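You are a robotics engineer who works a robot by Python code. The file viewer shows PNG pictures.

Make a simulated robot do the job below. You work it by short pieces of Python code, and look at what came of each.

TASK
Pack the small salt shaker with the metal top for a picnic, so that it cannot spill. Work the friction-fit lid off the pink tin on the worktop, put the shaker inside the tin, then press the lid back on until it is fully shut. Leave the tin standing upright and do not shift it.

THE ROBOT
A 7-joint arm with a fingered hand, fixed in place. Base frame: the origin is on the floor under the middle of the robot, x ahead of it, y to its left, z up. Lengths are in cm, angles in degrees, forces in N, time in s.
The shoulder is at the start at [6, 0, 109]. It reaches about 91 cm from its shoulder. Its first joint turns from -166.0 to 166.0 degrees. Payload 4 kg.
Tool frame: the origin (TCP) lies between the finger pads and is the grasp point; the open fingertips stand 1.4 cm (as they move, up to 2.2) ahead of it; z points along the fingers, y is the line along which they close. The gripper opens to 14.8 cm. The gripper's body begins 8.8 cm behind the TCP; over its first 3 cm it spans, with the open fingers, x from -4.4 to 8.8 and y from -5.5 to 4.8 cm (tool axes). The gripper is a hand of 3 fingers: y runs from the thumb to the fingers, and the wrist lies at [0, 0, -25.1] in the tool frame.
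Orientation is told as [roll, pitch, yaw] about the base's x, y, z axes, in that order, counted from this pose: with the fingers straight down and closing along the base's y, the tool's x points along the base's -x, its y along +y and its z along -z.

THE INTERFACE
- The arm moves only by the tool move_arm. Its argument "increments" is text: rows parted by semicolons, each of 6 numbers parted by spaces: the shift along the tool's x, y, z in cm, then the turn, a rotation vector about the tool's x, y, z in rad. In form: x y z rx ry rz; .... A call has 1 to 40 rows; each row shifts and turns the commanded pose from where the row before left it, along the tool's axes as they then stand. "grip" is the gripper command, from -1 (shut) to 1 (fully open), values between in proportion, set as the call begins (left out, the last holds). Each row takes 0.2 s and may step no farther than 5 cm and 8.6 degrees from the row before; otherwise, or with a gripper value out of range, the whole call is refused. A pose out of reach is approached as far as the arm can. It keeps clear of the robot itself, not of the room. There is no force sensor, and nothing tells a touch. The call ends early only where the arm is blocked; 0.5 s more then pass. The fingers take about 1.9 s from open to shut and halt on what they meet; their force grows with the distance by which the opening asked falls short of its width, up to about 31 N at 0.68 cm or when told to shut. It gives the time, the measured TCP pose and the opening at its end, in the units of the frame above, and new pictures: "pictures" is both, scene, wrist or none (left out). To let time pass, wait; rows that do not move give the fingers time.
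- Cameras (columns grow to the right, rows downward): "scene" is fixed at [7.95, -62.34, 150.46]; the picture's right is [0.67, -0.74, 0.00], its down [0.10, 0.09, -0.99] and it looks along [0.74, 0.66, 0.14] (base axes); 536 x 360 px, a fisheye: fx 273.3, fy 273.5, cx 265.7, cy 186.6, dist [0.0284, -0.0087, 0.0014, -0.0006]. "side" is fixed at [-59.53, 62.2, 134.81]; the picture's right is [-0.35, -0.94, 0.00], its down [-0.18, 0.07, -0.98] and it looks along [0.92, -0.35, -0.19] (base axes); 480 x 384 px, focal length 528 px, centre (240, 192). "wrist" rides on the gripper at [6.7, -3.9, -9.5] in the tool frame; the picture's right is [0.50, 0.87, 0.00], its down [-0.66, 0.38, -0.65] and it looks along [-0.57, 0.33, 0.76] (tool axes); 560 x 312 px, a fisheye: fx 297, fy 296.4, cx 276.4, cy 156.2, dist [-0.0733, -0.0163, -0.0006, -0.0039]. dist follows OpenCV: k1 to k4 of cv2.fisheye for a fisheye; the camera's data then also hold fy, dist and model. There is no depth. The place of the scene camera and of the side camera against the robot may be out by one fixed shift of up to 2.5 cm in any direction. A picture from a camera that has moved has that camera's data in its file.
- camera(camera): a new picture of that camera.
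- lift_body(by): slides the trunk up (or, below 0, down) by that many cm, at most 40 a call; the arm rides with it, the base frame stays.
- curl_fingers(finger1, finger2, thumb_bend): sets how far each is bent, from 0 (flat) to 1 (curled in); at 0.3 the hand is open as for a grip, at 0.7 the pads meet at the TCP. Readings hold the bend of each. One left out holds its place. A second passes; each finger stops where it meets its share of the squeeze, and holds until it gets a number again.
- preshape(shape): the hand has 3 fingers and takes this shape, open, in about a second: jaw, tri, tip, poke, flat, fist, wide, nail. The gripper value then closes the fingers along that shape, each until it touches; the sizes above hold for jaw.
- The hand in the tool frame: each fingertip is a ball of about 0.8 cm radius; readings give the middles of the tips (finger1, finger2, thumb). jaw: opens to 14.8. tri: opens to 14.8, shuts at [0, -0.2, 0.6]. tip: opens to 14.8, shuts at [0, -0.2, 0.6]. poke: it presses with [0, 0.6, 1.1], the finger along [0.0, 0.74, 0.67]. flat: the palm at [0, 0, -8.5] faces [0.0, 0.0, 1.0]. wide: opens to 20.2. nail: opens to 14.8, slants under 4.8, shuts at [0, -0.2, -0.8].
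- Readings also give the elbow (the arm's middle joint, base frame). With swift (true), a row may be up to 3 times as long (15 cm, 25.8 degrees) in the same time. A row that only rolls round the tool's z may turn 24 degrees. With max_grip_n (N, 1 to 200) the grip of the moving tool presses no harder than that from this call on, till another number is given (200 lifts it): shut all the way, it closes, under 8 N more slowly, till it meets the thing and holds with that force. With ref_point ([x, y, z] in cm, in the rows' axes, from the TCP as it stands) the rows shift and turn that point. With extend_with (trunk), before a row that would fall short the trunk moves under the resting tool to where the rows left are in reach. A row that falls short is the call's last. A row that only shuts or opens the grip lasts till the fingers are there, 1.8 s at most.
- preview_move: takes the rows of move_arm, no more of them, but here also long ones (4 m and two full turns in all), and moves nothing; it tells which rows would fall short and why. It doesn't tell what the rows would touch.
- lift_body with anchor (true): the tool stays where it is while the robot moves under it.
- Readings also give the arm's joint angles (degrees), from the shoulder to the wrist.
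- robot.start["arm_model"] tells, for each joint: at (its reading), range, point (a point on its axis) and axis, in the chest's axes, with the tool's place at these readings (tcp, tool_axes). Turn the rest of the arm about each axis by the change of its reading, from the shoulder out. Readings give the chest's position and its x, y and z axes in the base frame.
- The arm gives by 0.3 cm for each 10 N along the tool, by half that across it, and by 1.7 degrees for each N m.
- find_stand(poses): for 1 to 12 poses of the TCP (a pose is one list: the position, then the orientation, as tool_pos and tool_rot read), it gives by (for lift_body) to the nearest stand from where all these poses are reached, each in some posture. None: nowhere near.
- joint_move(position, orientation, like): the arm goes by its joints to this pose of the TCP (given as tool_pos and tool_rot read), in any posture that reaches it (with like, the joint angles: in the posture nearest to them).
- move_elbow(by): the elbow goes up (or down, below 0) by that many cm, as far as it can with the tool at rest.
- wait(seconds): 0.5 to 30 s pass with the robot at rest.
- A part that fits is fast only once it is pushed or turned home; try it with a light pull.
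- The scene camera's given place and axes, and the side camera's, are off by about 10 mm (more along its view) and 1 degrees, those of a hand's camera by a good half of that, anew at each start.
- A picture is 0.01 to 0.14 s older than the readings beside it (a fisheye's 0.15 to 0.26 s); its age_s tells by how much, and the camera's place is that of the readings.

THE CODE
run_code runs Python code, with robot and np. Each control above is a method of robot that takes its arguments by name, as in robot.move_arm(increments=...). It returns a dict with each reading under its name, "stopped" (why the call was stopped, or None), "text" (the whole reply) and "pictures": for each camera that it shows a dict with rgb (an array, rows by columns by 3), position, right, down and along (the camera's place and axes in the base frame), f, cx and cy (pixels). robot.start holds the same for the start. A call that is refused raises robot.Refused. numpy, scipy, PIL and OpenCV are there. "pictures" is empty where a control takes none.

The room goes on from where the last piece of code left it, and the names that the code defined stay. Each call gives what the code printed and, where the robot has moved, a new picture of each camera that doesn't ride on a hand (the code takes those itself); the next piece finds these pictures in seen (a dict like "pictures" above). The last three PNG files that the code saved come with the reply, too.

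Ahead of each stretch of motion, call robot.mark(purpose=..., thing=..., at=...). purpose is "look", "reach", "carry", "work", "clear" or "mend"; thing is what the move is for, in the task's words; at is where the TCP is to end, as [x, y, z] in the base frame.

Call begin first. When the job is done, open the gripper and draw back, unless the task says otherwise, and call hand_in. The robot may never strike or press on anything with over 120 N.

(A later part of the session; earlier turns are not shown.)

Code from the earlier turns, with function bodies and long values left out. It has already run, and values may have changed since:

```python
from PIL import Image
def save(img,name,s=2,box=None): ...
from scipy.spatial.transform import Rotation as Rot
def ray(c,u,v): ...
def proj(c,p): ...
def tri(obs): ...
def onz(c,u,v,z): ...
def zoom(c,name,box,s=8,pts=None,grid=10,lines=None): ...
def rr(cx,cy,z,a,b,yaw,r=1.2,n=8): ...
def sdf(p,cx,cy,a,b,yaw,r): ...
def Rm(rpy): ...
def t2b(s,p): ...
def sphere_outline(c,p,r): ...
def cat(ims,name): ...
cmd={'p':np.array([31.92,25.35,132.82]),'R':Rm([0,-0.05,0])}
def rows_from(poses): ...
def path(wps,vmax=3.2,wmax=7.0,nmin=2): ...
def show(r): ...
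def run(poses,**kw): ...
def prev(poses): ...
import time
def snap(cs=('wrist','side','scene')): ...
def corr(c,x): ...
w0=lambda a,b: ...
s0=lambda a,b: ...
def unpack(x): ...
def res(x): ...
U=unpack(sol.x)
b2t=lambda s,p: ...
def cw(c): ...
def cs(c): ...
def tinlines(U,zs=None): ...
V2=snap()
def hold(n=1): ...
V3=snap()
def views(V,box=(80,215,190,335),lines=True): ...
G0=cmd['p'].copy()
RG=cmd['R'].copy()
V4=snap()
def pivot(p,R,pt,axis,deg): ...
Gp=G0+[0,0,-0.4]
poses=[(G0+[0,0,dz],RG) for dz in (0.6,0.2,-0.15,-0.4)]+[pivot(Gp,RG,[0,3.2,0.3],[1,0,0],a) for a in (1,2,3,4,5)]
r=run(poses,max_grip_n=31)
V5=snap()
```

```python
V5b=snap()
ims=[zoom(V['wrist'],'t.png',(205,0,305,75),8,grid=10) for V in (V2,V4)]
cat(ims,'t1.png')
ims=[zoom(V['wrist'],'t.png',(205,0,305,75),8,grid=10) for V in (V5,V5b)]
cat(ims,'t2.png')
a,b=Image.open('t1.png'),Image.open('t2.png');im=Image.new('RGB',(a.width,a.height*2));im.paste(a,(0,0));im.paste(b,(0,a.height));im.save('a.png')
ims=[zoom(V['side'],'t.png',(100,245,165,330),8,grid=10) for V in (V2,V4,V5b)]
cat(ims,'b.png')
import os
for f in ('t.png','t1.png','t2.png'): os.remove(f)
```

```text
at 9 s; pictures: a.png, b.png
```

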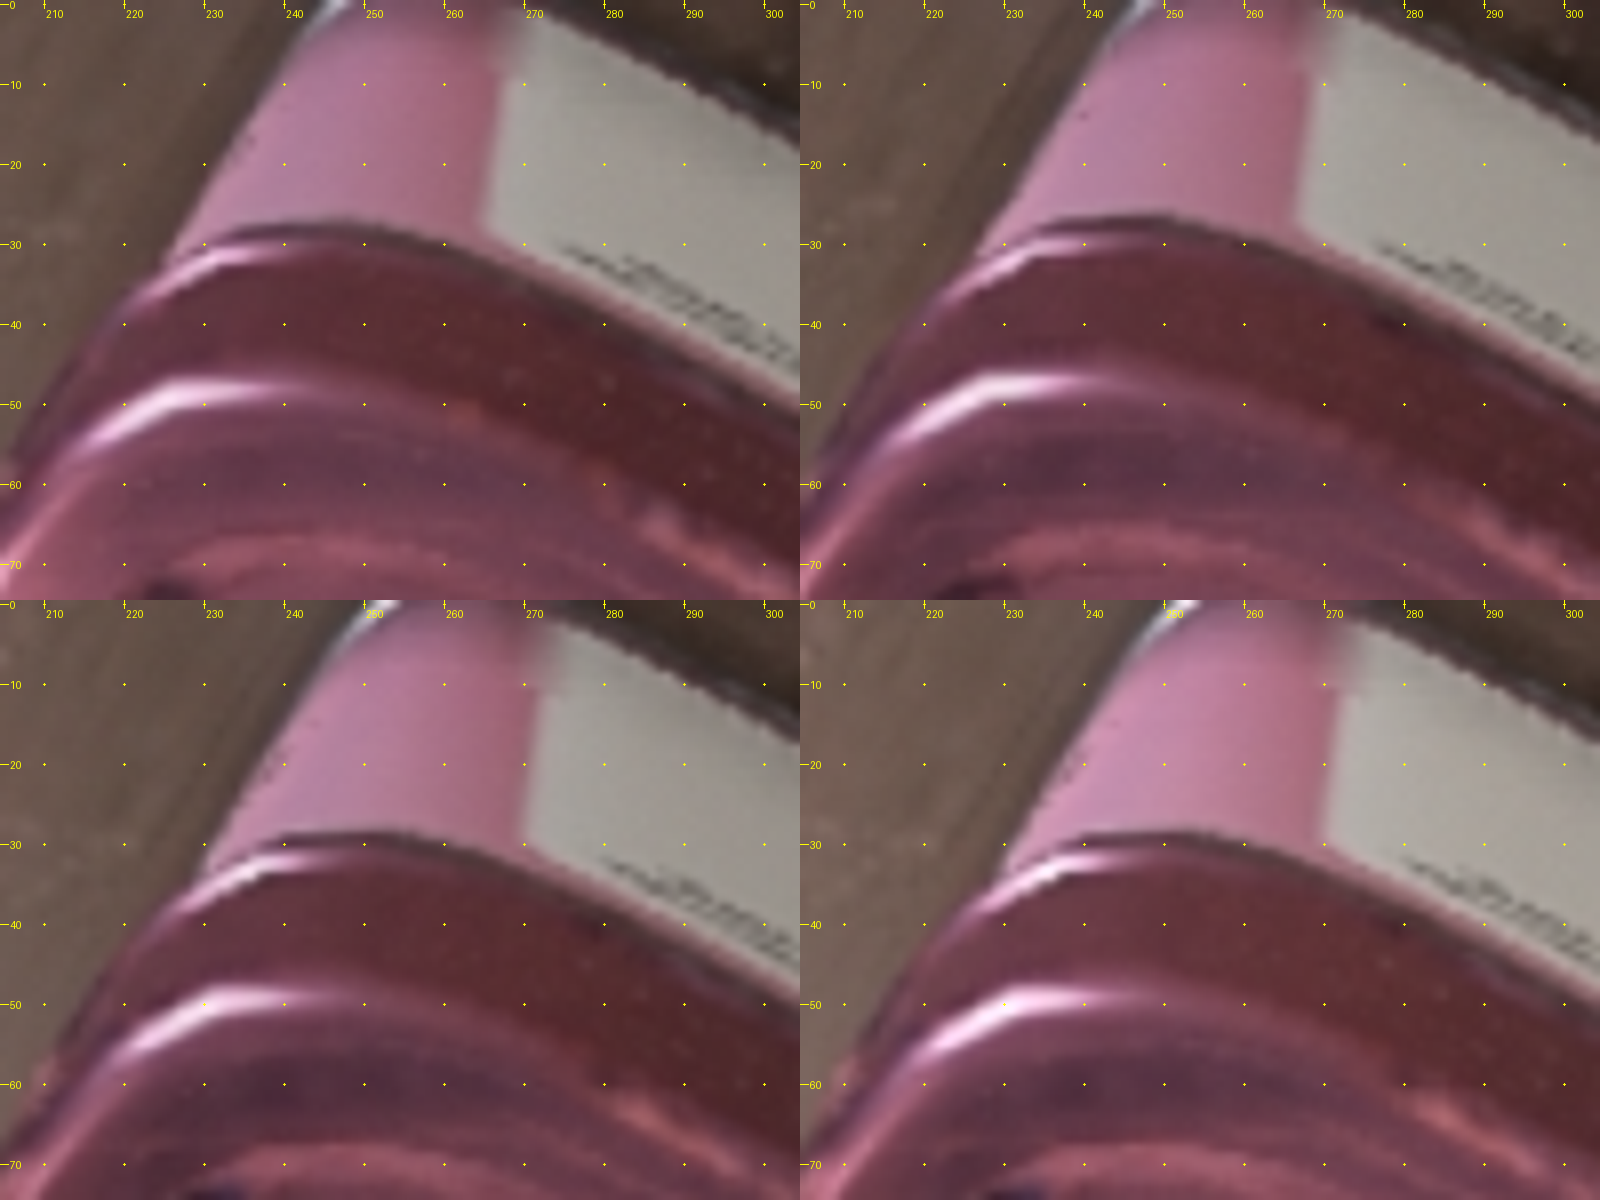

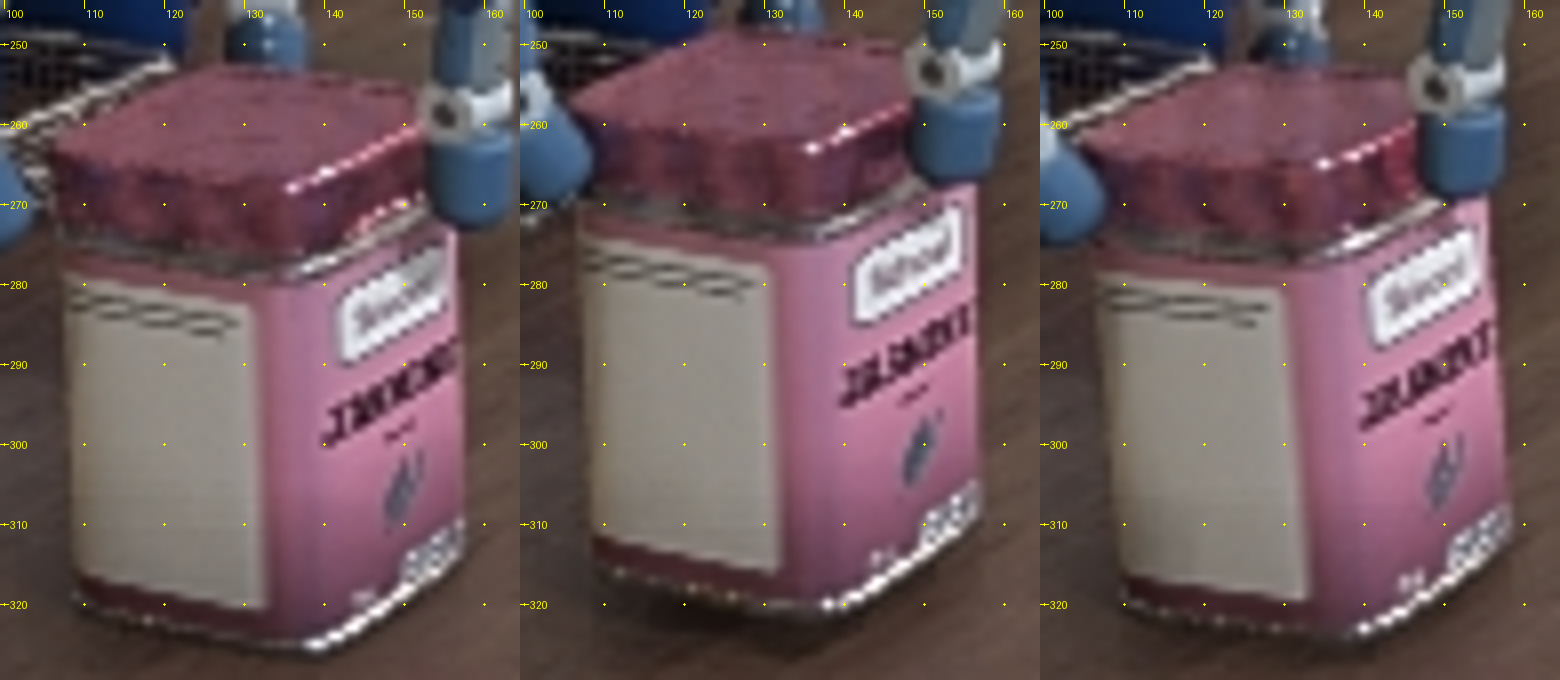

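```python
ey=RG[:,1];ex=RG[:,0]
p0,Q0=cmd['p'].copy(),cmd['R'].copy()
poses=[(p0+[0,0,-dz]-ey*dy,Q0) for dz,dy in [(0.25,0),(0.5,0.1),(0.65,0.3),(0.7,0.5),(0.7,0.7)]]
r=run(poses)
V6=snap();s6=r
views(V6)
```

```text
{'stopped': None, 'time': 10.8, 'tool_pos': [37.39, 47.48, 101.93], 'tool_rot': [-3.3, 0.1, -45.1], 'gripper_width': 8.19, 'bend': [0.47, 0.48, 0.48], 'fingertips': [[4.34, 2.6, 0.51], [-4.12, 2.62, 0.5], [0.01, -4.96, 0.59]], 'joint angles': [-70.0, 46.8, -28.3, 58.5, 20.7, 82.5, 0.7], 'elbow': [16.83, 24.38, 129.77], 'trunk travel left (down, up)': [-52.5, 6.5]}
cmd [ 37.05  47.38 101.28]
at 11 s; pictures: scene, side, a.png, b.png
```

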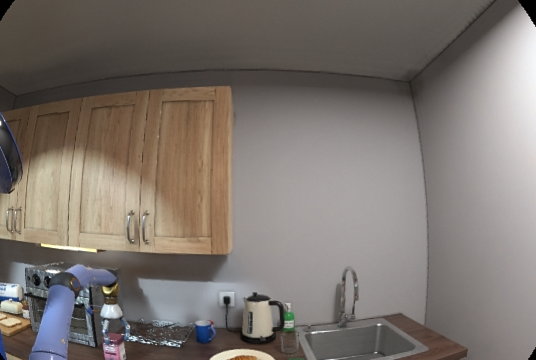

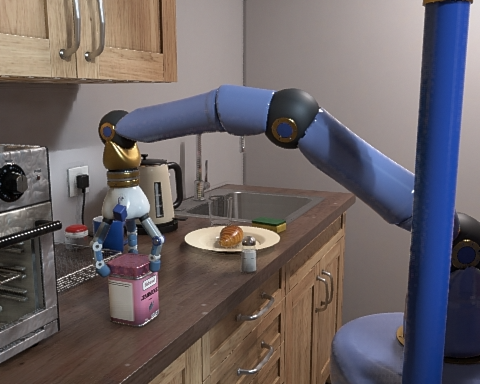

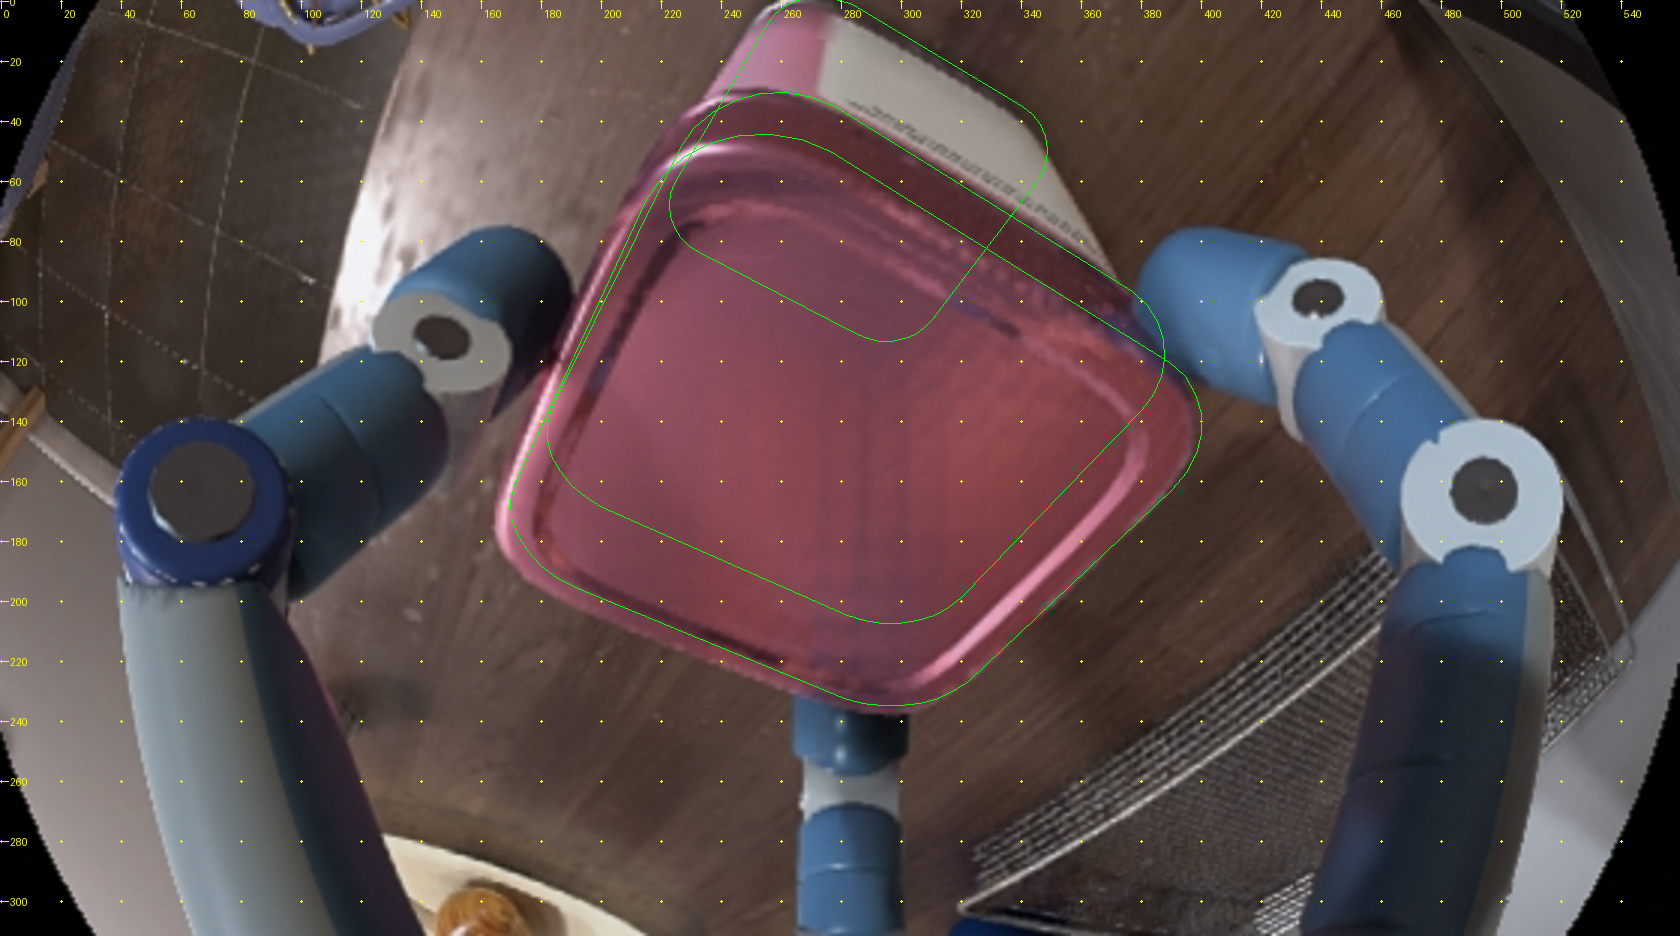

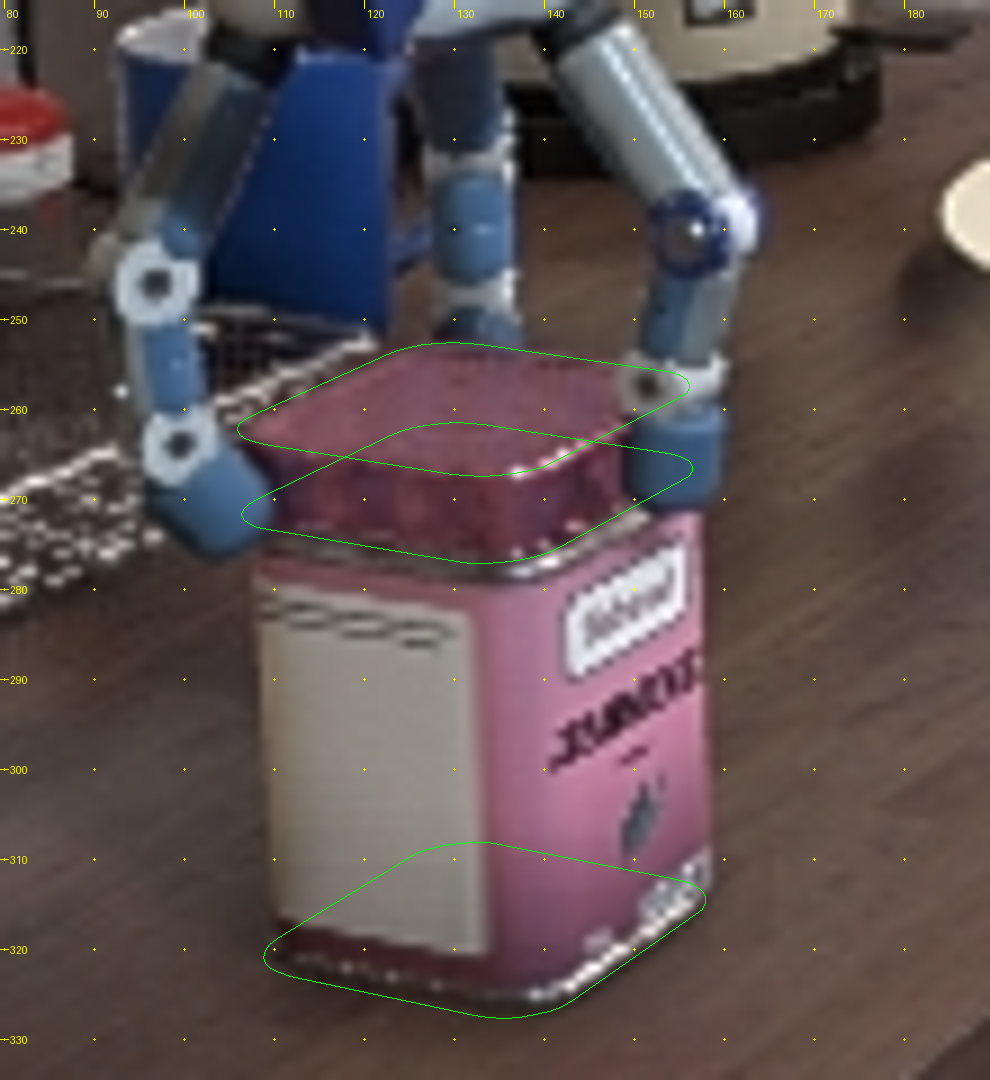

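```python
Gn=G0-ey*0.2
poses=[(cmd['p']*0.5+Gn*0.5,pivot(Gn,RG,[0,0,0],[1,0,0],2.5)[1]),(Gn,RG),(Gn,RG)]+[(Gn+[0,0,dz],RG) for dz in (0.2,0.45,0.7,0.9)]
r=run(poses[:2])
r=run(poses[2:],max_grip_n=7)
V7=snap();s7=r
views(V7)
```

```text
{'stopped': None, 'time': 11.7, 'tool_pos': [37.46, 47.74, 102.14], 'tool_rot': [0.0, 0.2, -44.9], 'gripper_width': 8.2, 'bend': [0.47, 0.48, 0.47], 'fingertips': [[4.31, 2.59, 0.55], [-4.16, 2.5, 0.43], [0.01, -4.96, 0.59]], 'joint angles': [-72.9, 44.3, -31.3, 63.7, 21.9, 77.4, -0.7], 'elbow': [15.57, 23.99, 130.81], 'trunk travel left (down, up)': [-52.5, 6.5]}
cmd [ 37.38  47.71 102.1 ]
{'stopped': None, 'time': 13.2, 'tool_pos': [37.57, 47.62, 102.89], 'tool_rot': [0.1, 0.2, -44.9], 'gripper_width': 8.59, 'bend': [0.47, 0.47, 0.47], 'fingertips': [[4.36, 2.68, 0.63], [-4.23, 2.59, 0.61], [-0.02, -5.12, 0.61]], 'joint angles': [-72.6, 44.1, -31.3, 62.5, 21.7, 78.6, -0.5], 'elbow': [15.21, 23.69, 130.85], 'trunk travel left (down, up)': [-52.5, 6.5]}
cmd [ 37.38  47.71 103.  ]
at 13 s; pictures: scene, side, a.png, b.png
```

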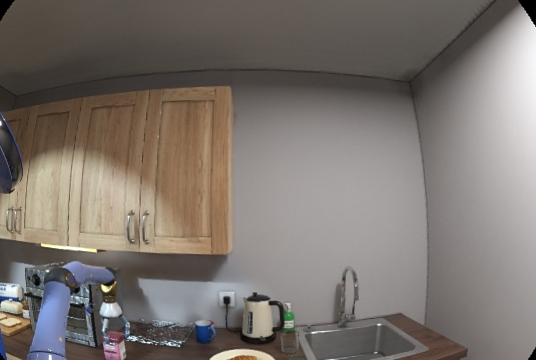

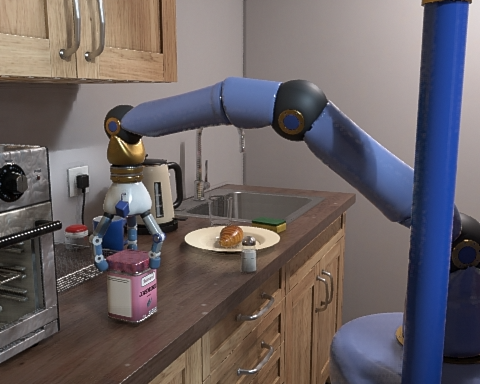

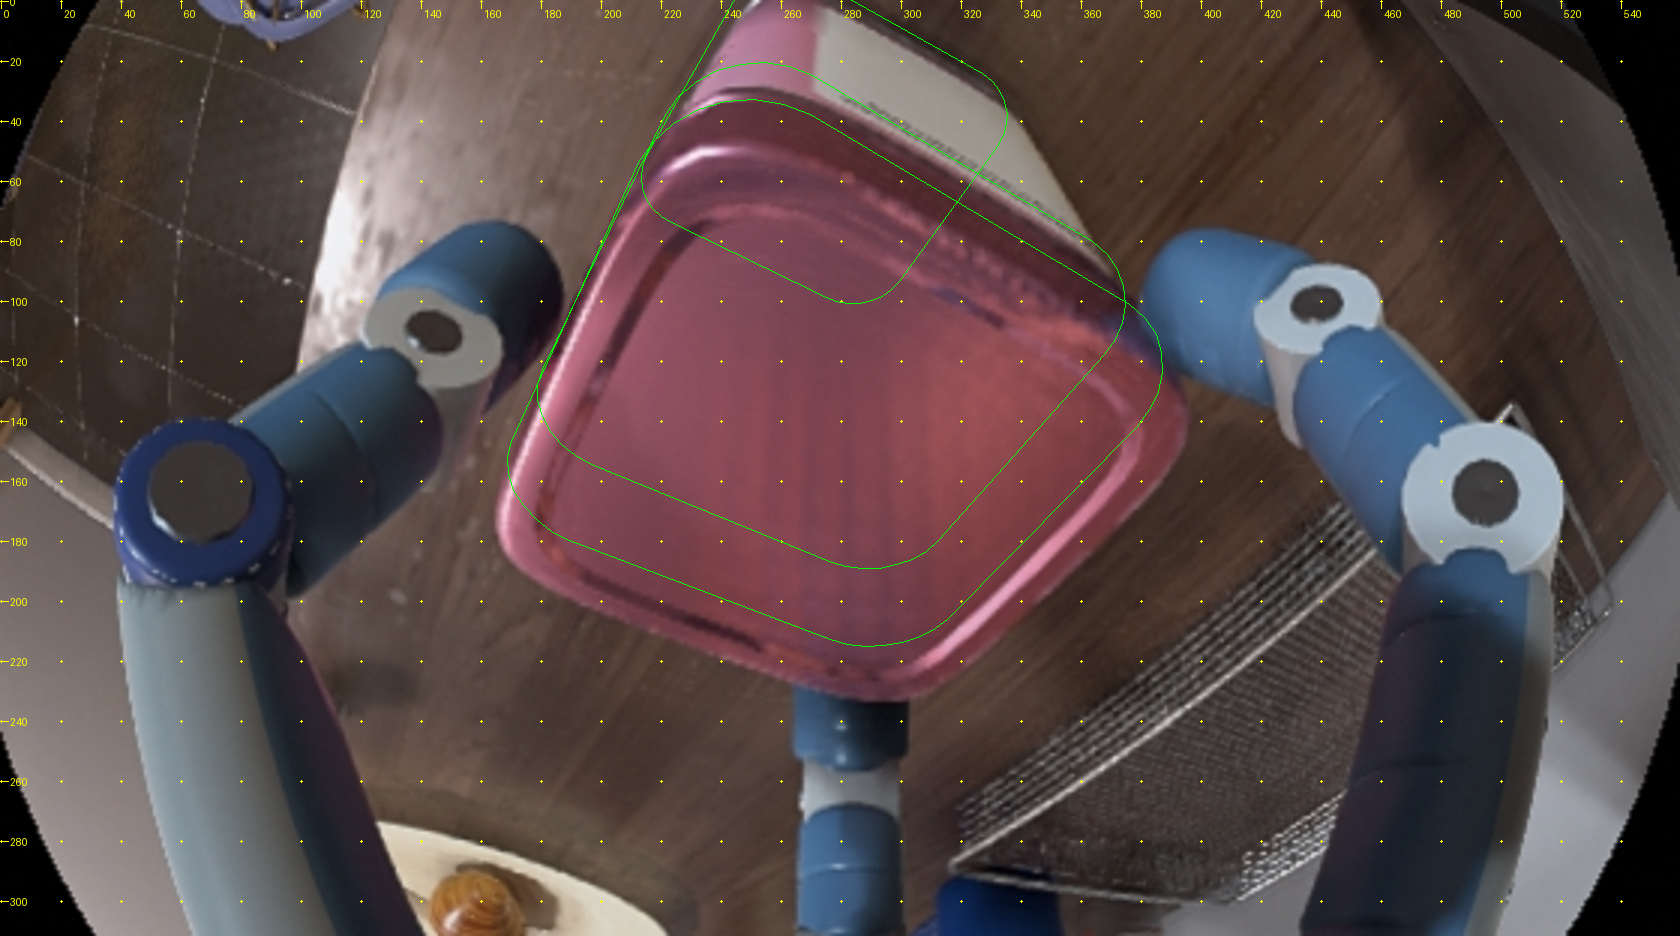

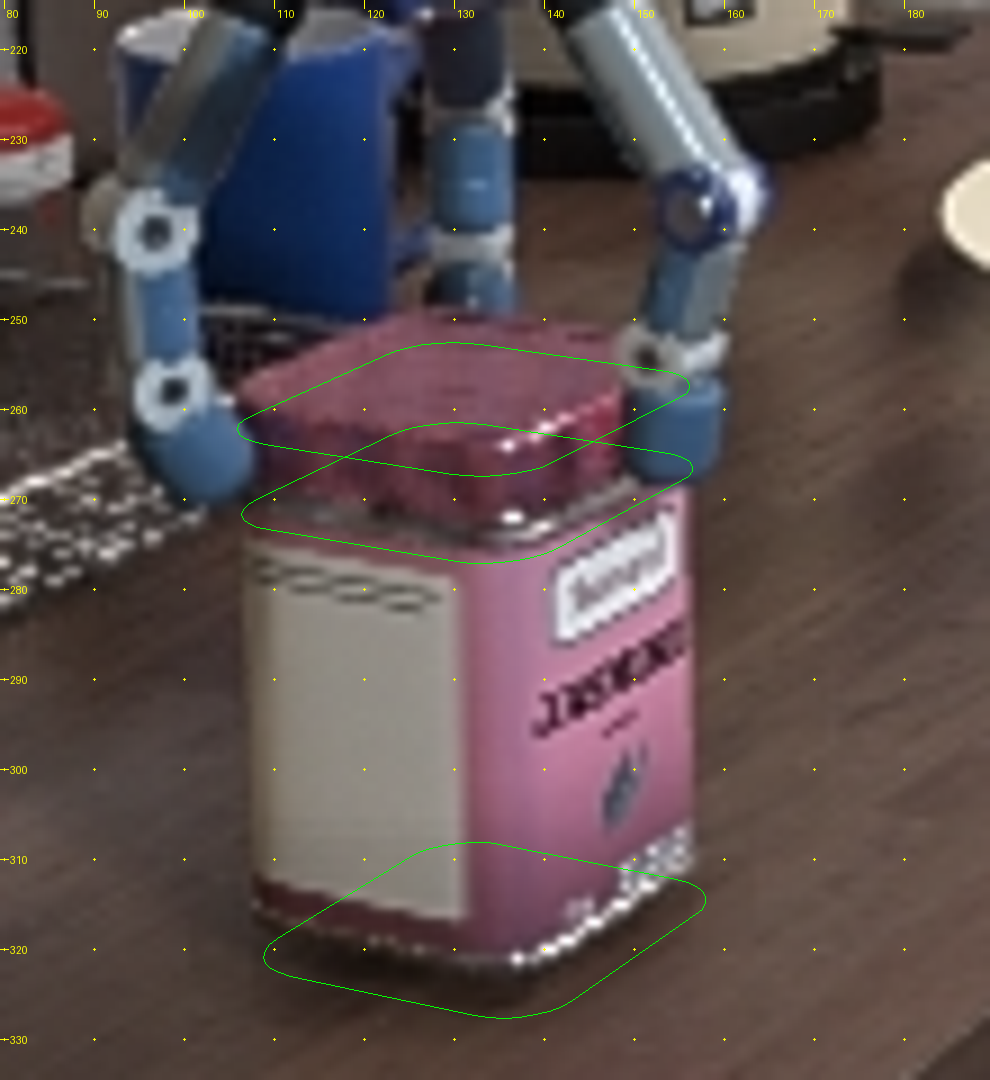

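```python
def avg(cam,n=6):
    ps=[robot.camera(camera=cam)['pictures'][cam] for i in range(n)]
    d=dict(ps[0]);d['rgb']=np.mean([p['rgb'].astype(float) for p in ps],0);return d
def vcat(ims,name):
    im=Image.new('RGB',(max(i.width for i in ims),sum(i.height for i in ims)));y=0
    for i in ims: im.paste(i,(0,y));y+=i.height
    im.save(name)
ims=[zoom(V['wrist'],'t.png',(200,0,390,110),7,grid=10) for V in (V4,V7)]
vcat(ims,'a.png')
ims=[zoom(V['wrist'],'t.png',(200,0,390,110),7,grid=10) for V in (V2,V6)]
vcat(ims,'b.png');os.remove('t.png')
```

```text
at 13 s; pictures: a.png, b.png
```

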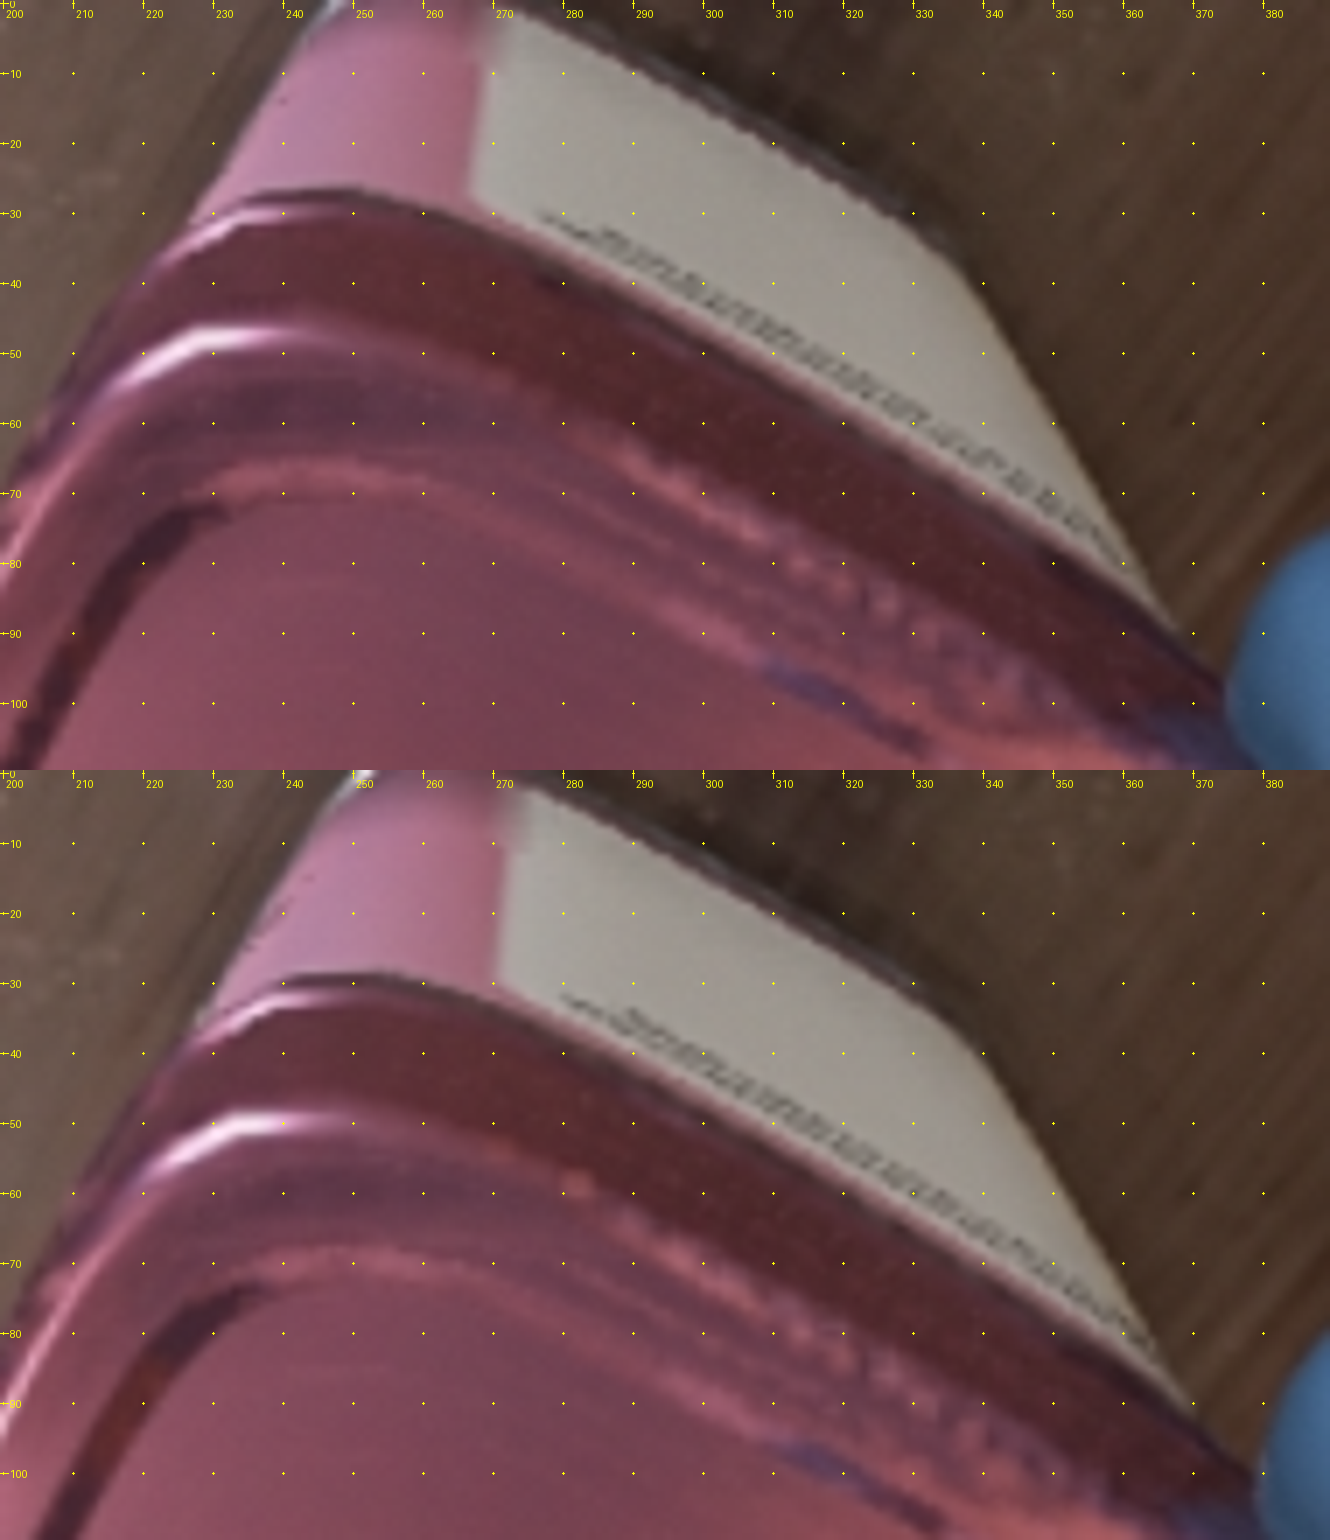

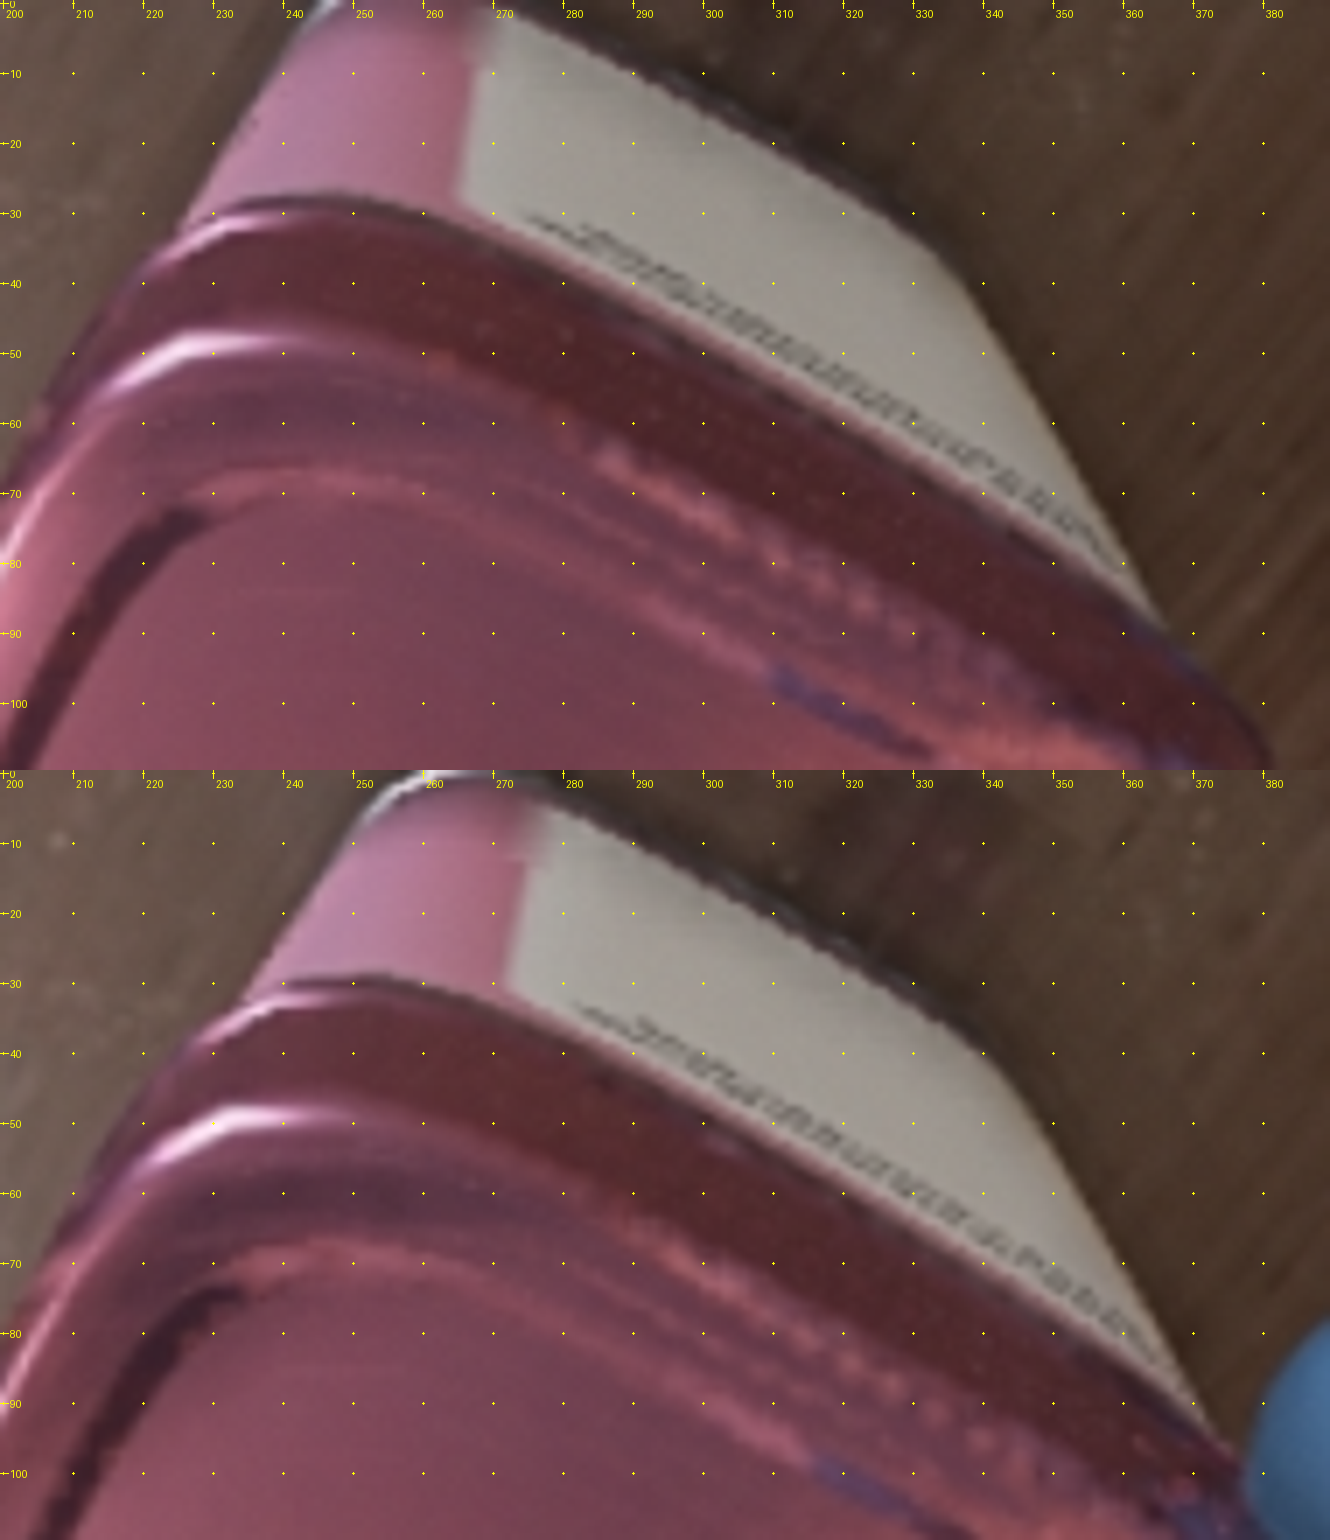

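```python
ims=[zoom(V['side'],'t.png',(102,246,162,296),13,grid=5) for V in (V2,V5b,V6,V7)]
cat(ims[:2],'t1.png');cat(ims[2:],'t2.png');vcat([Image.open('t1.png'),Image.open('t2.png')],'a.png')
for f in ('t.png','t1.png','t2.png'): os.remove(f)
for n,V in zip('2 3 4 5 5b 6 7'.split(),(V2,V3,V4,V5,V5b,V6,V7)):
    im=V['side']['rgb'].astype(float)
    print(n,'R',im[258:290,126:131,0].mean(1).round().astype(int))
    print(n,'G',im[258:290,126:131,1].mean(1).round().astype(int))
```

```text
2 R [126 128 128 130 122 129 129 130 121 114  86  86  89  93  92  87  89  90  89  78  76  86 121 122 132 166 139 138 135 150 152 152]
2 G [ 81  83  83  85  76  84  84  85  76  69  44  47  51  54  53  48  51  56  65  65  64  63  84  83 102 149 131 132 130 145 147 147]
3 R [128 127 129 129 119 129 126 129 121 113  86  86  90  93  93  88  89  90  89  78  77  86 119 121 131 165 138 136 134 149 152 151]
3 G [ 84  82  83  84  74  85  80  84  75  69  45  47  51  53  53  49  50  56  65  65  66  64  84  82 102 149 130 131 128 144 146 146]
4 R [124 120 125 123 106  89  87  85  81  87  91  93  95  84  74  72  82 115 121 125 162 149 131 143 148 154 153 153 153 153 154 153]
4 G [ 81  77  82  78  63  48  49  48  44  49  52  53  58  58  60  60  61  81  81  93 143 139 123 136 141 147 147 147 147 146 147 147]
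5 R [128 128 127 127 125 117 118 101  96  84  81  82  84  85  88  90  86  74  71  83 109 129 124 158 158 126 156 144 155 154 153 153]
5 G [ 84  85  84  85  84  77  76  57  54  44  45  46  48  48  49  53  58  58  61  64  76  87  88 135 144 115 146 134 146 145 145 145]
5b R [127 127 126 127 126 118 118 100  95  83  81  81  84  85  89  90  85  75  71  82 108 128 123 158 157 126 155 143 154 153 153 153]
5b G [ 83  84  83  85  84  76  76  57  53  44  45  46  48  47  50  53  57  59  60  64  75  87  87 135 143 115 145 134 145 145 144 145]
6 R [122 124 122 125 119 125 120 122 116 107  84  86  88  90  87  84  85  85  80  78  84  92 124 122 141 163 124 142 123 150 152 151]
6 G [ 80  81  79  82  77  82  77  79  72  64  43  48  50  51  48  46  48  54  60  68  70  66  86  84 116 150 119 138 119 146 147 146]
7 R [119 124 120 125 125 121  88  85  80  78  82  88  91  86  74  68  74  90 118 122 128 161 145 137 146 150 153 153 153 153 153 153]
7 G [ 75  80  76  80  78  75  46  48  45  43  46  51  53  52  50  56  63  70  84  83  96 142 134 128 137 142 145 145 145 144 144 145]
at 13 s; pictures: a.png
```

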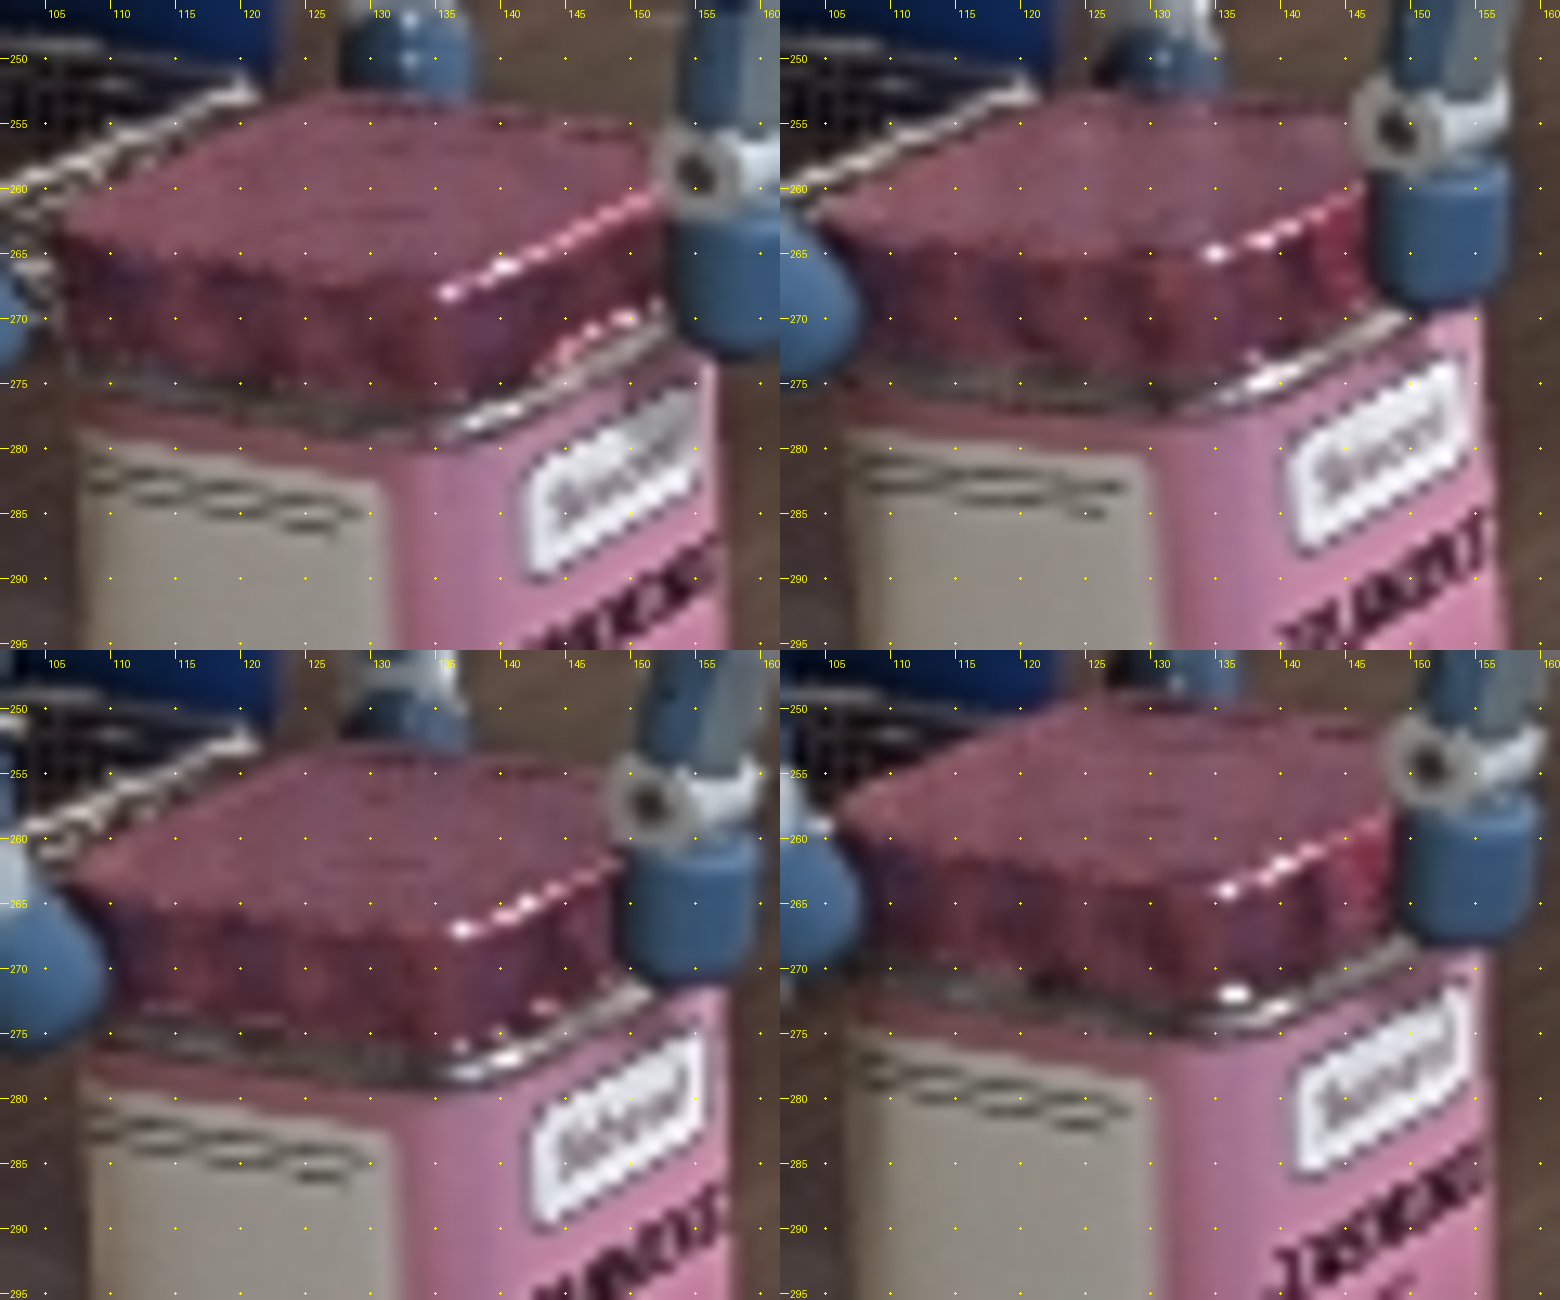

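```python
robot.mark(purpose='work',thing='pink tin and its lid',at=list(Gn+[0,0,-1.4]))
r=run([(Gn+[0,0,dz],RG) for dz in (0.5,0.15,0.0)])
Cc=Gn-0.55*ey+0.05*ex
def Rt(a): return RG@Rot.from_rotvec([np.radians(a),0,0]).as_matrix()
AL=14.5
Fm=Cc+2.75*ey;Fm[2]=99.9
GA=Fm-Rt(AL)@np.array([0,2.55,0.2]);print(GA)
robot.mark(purpose='reach',thing='pink tin and its lid',at=list(GA))
r=run(hold(1)+path([(GA,Rt(AL))],wmax=5),grip=0.42,max_grip_n=31)
V8=snap();s8=r
views(V8)
```

```text
{'stopped': None, 'time': 14.3, 'tool_pos': [37.51, 47.73, 102.15], 'tool_rot': [0.1, 0.1, -44.9], 'gripper_width': 8.58, 'bend': [0.47, 0.47, 0.47], 'fingertips': [[4.36, 2.68, 0.63], [-4.23, 2.59, 0.61], [-0.02, -5.12, 0.61]], 'joint angles': [-72.7, 44.4, -31.1, 63.4, 21.8, 77.5, -0.6], 'elbow': [15.23, 24.0, 130.87], 'trunk travel left (down, up)': [-52.5, 6.5]}
cmd [ 37.38  47.71 102.1 ]
[ 37.19  47.59 100.73]
{'stopped': None, 'time': 16.8, 'tool_pos': [37.41, 47.74, 100.6], 'tool_rot': [-14.3, 0.1, -45.0], 'gripper_width': 10.17, 'bend': [0.42, 0.42, 0.43], 'fingertips': [[5.17, 3.04, 0.64], [-5.17, 2.99, 0.59], [0.08, -5.97, 0.54]], 'joint angles': [-63.7, 60.1, -27.2, 35.5, 24.2, 101.8, 3.3], 'elbow': [20.92, 27.01, 123.1], 'trunk travel left (down, up)': [-52.5, 6.5]}
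cmd [ 37.19  47.59 100.73]
at 17 s; pictures: scene, side, a.png, b.png
```

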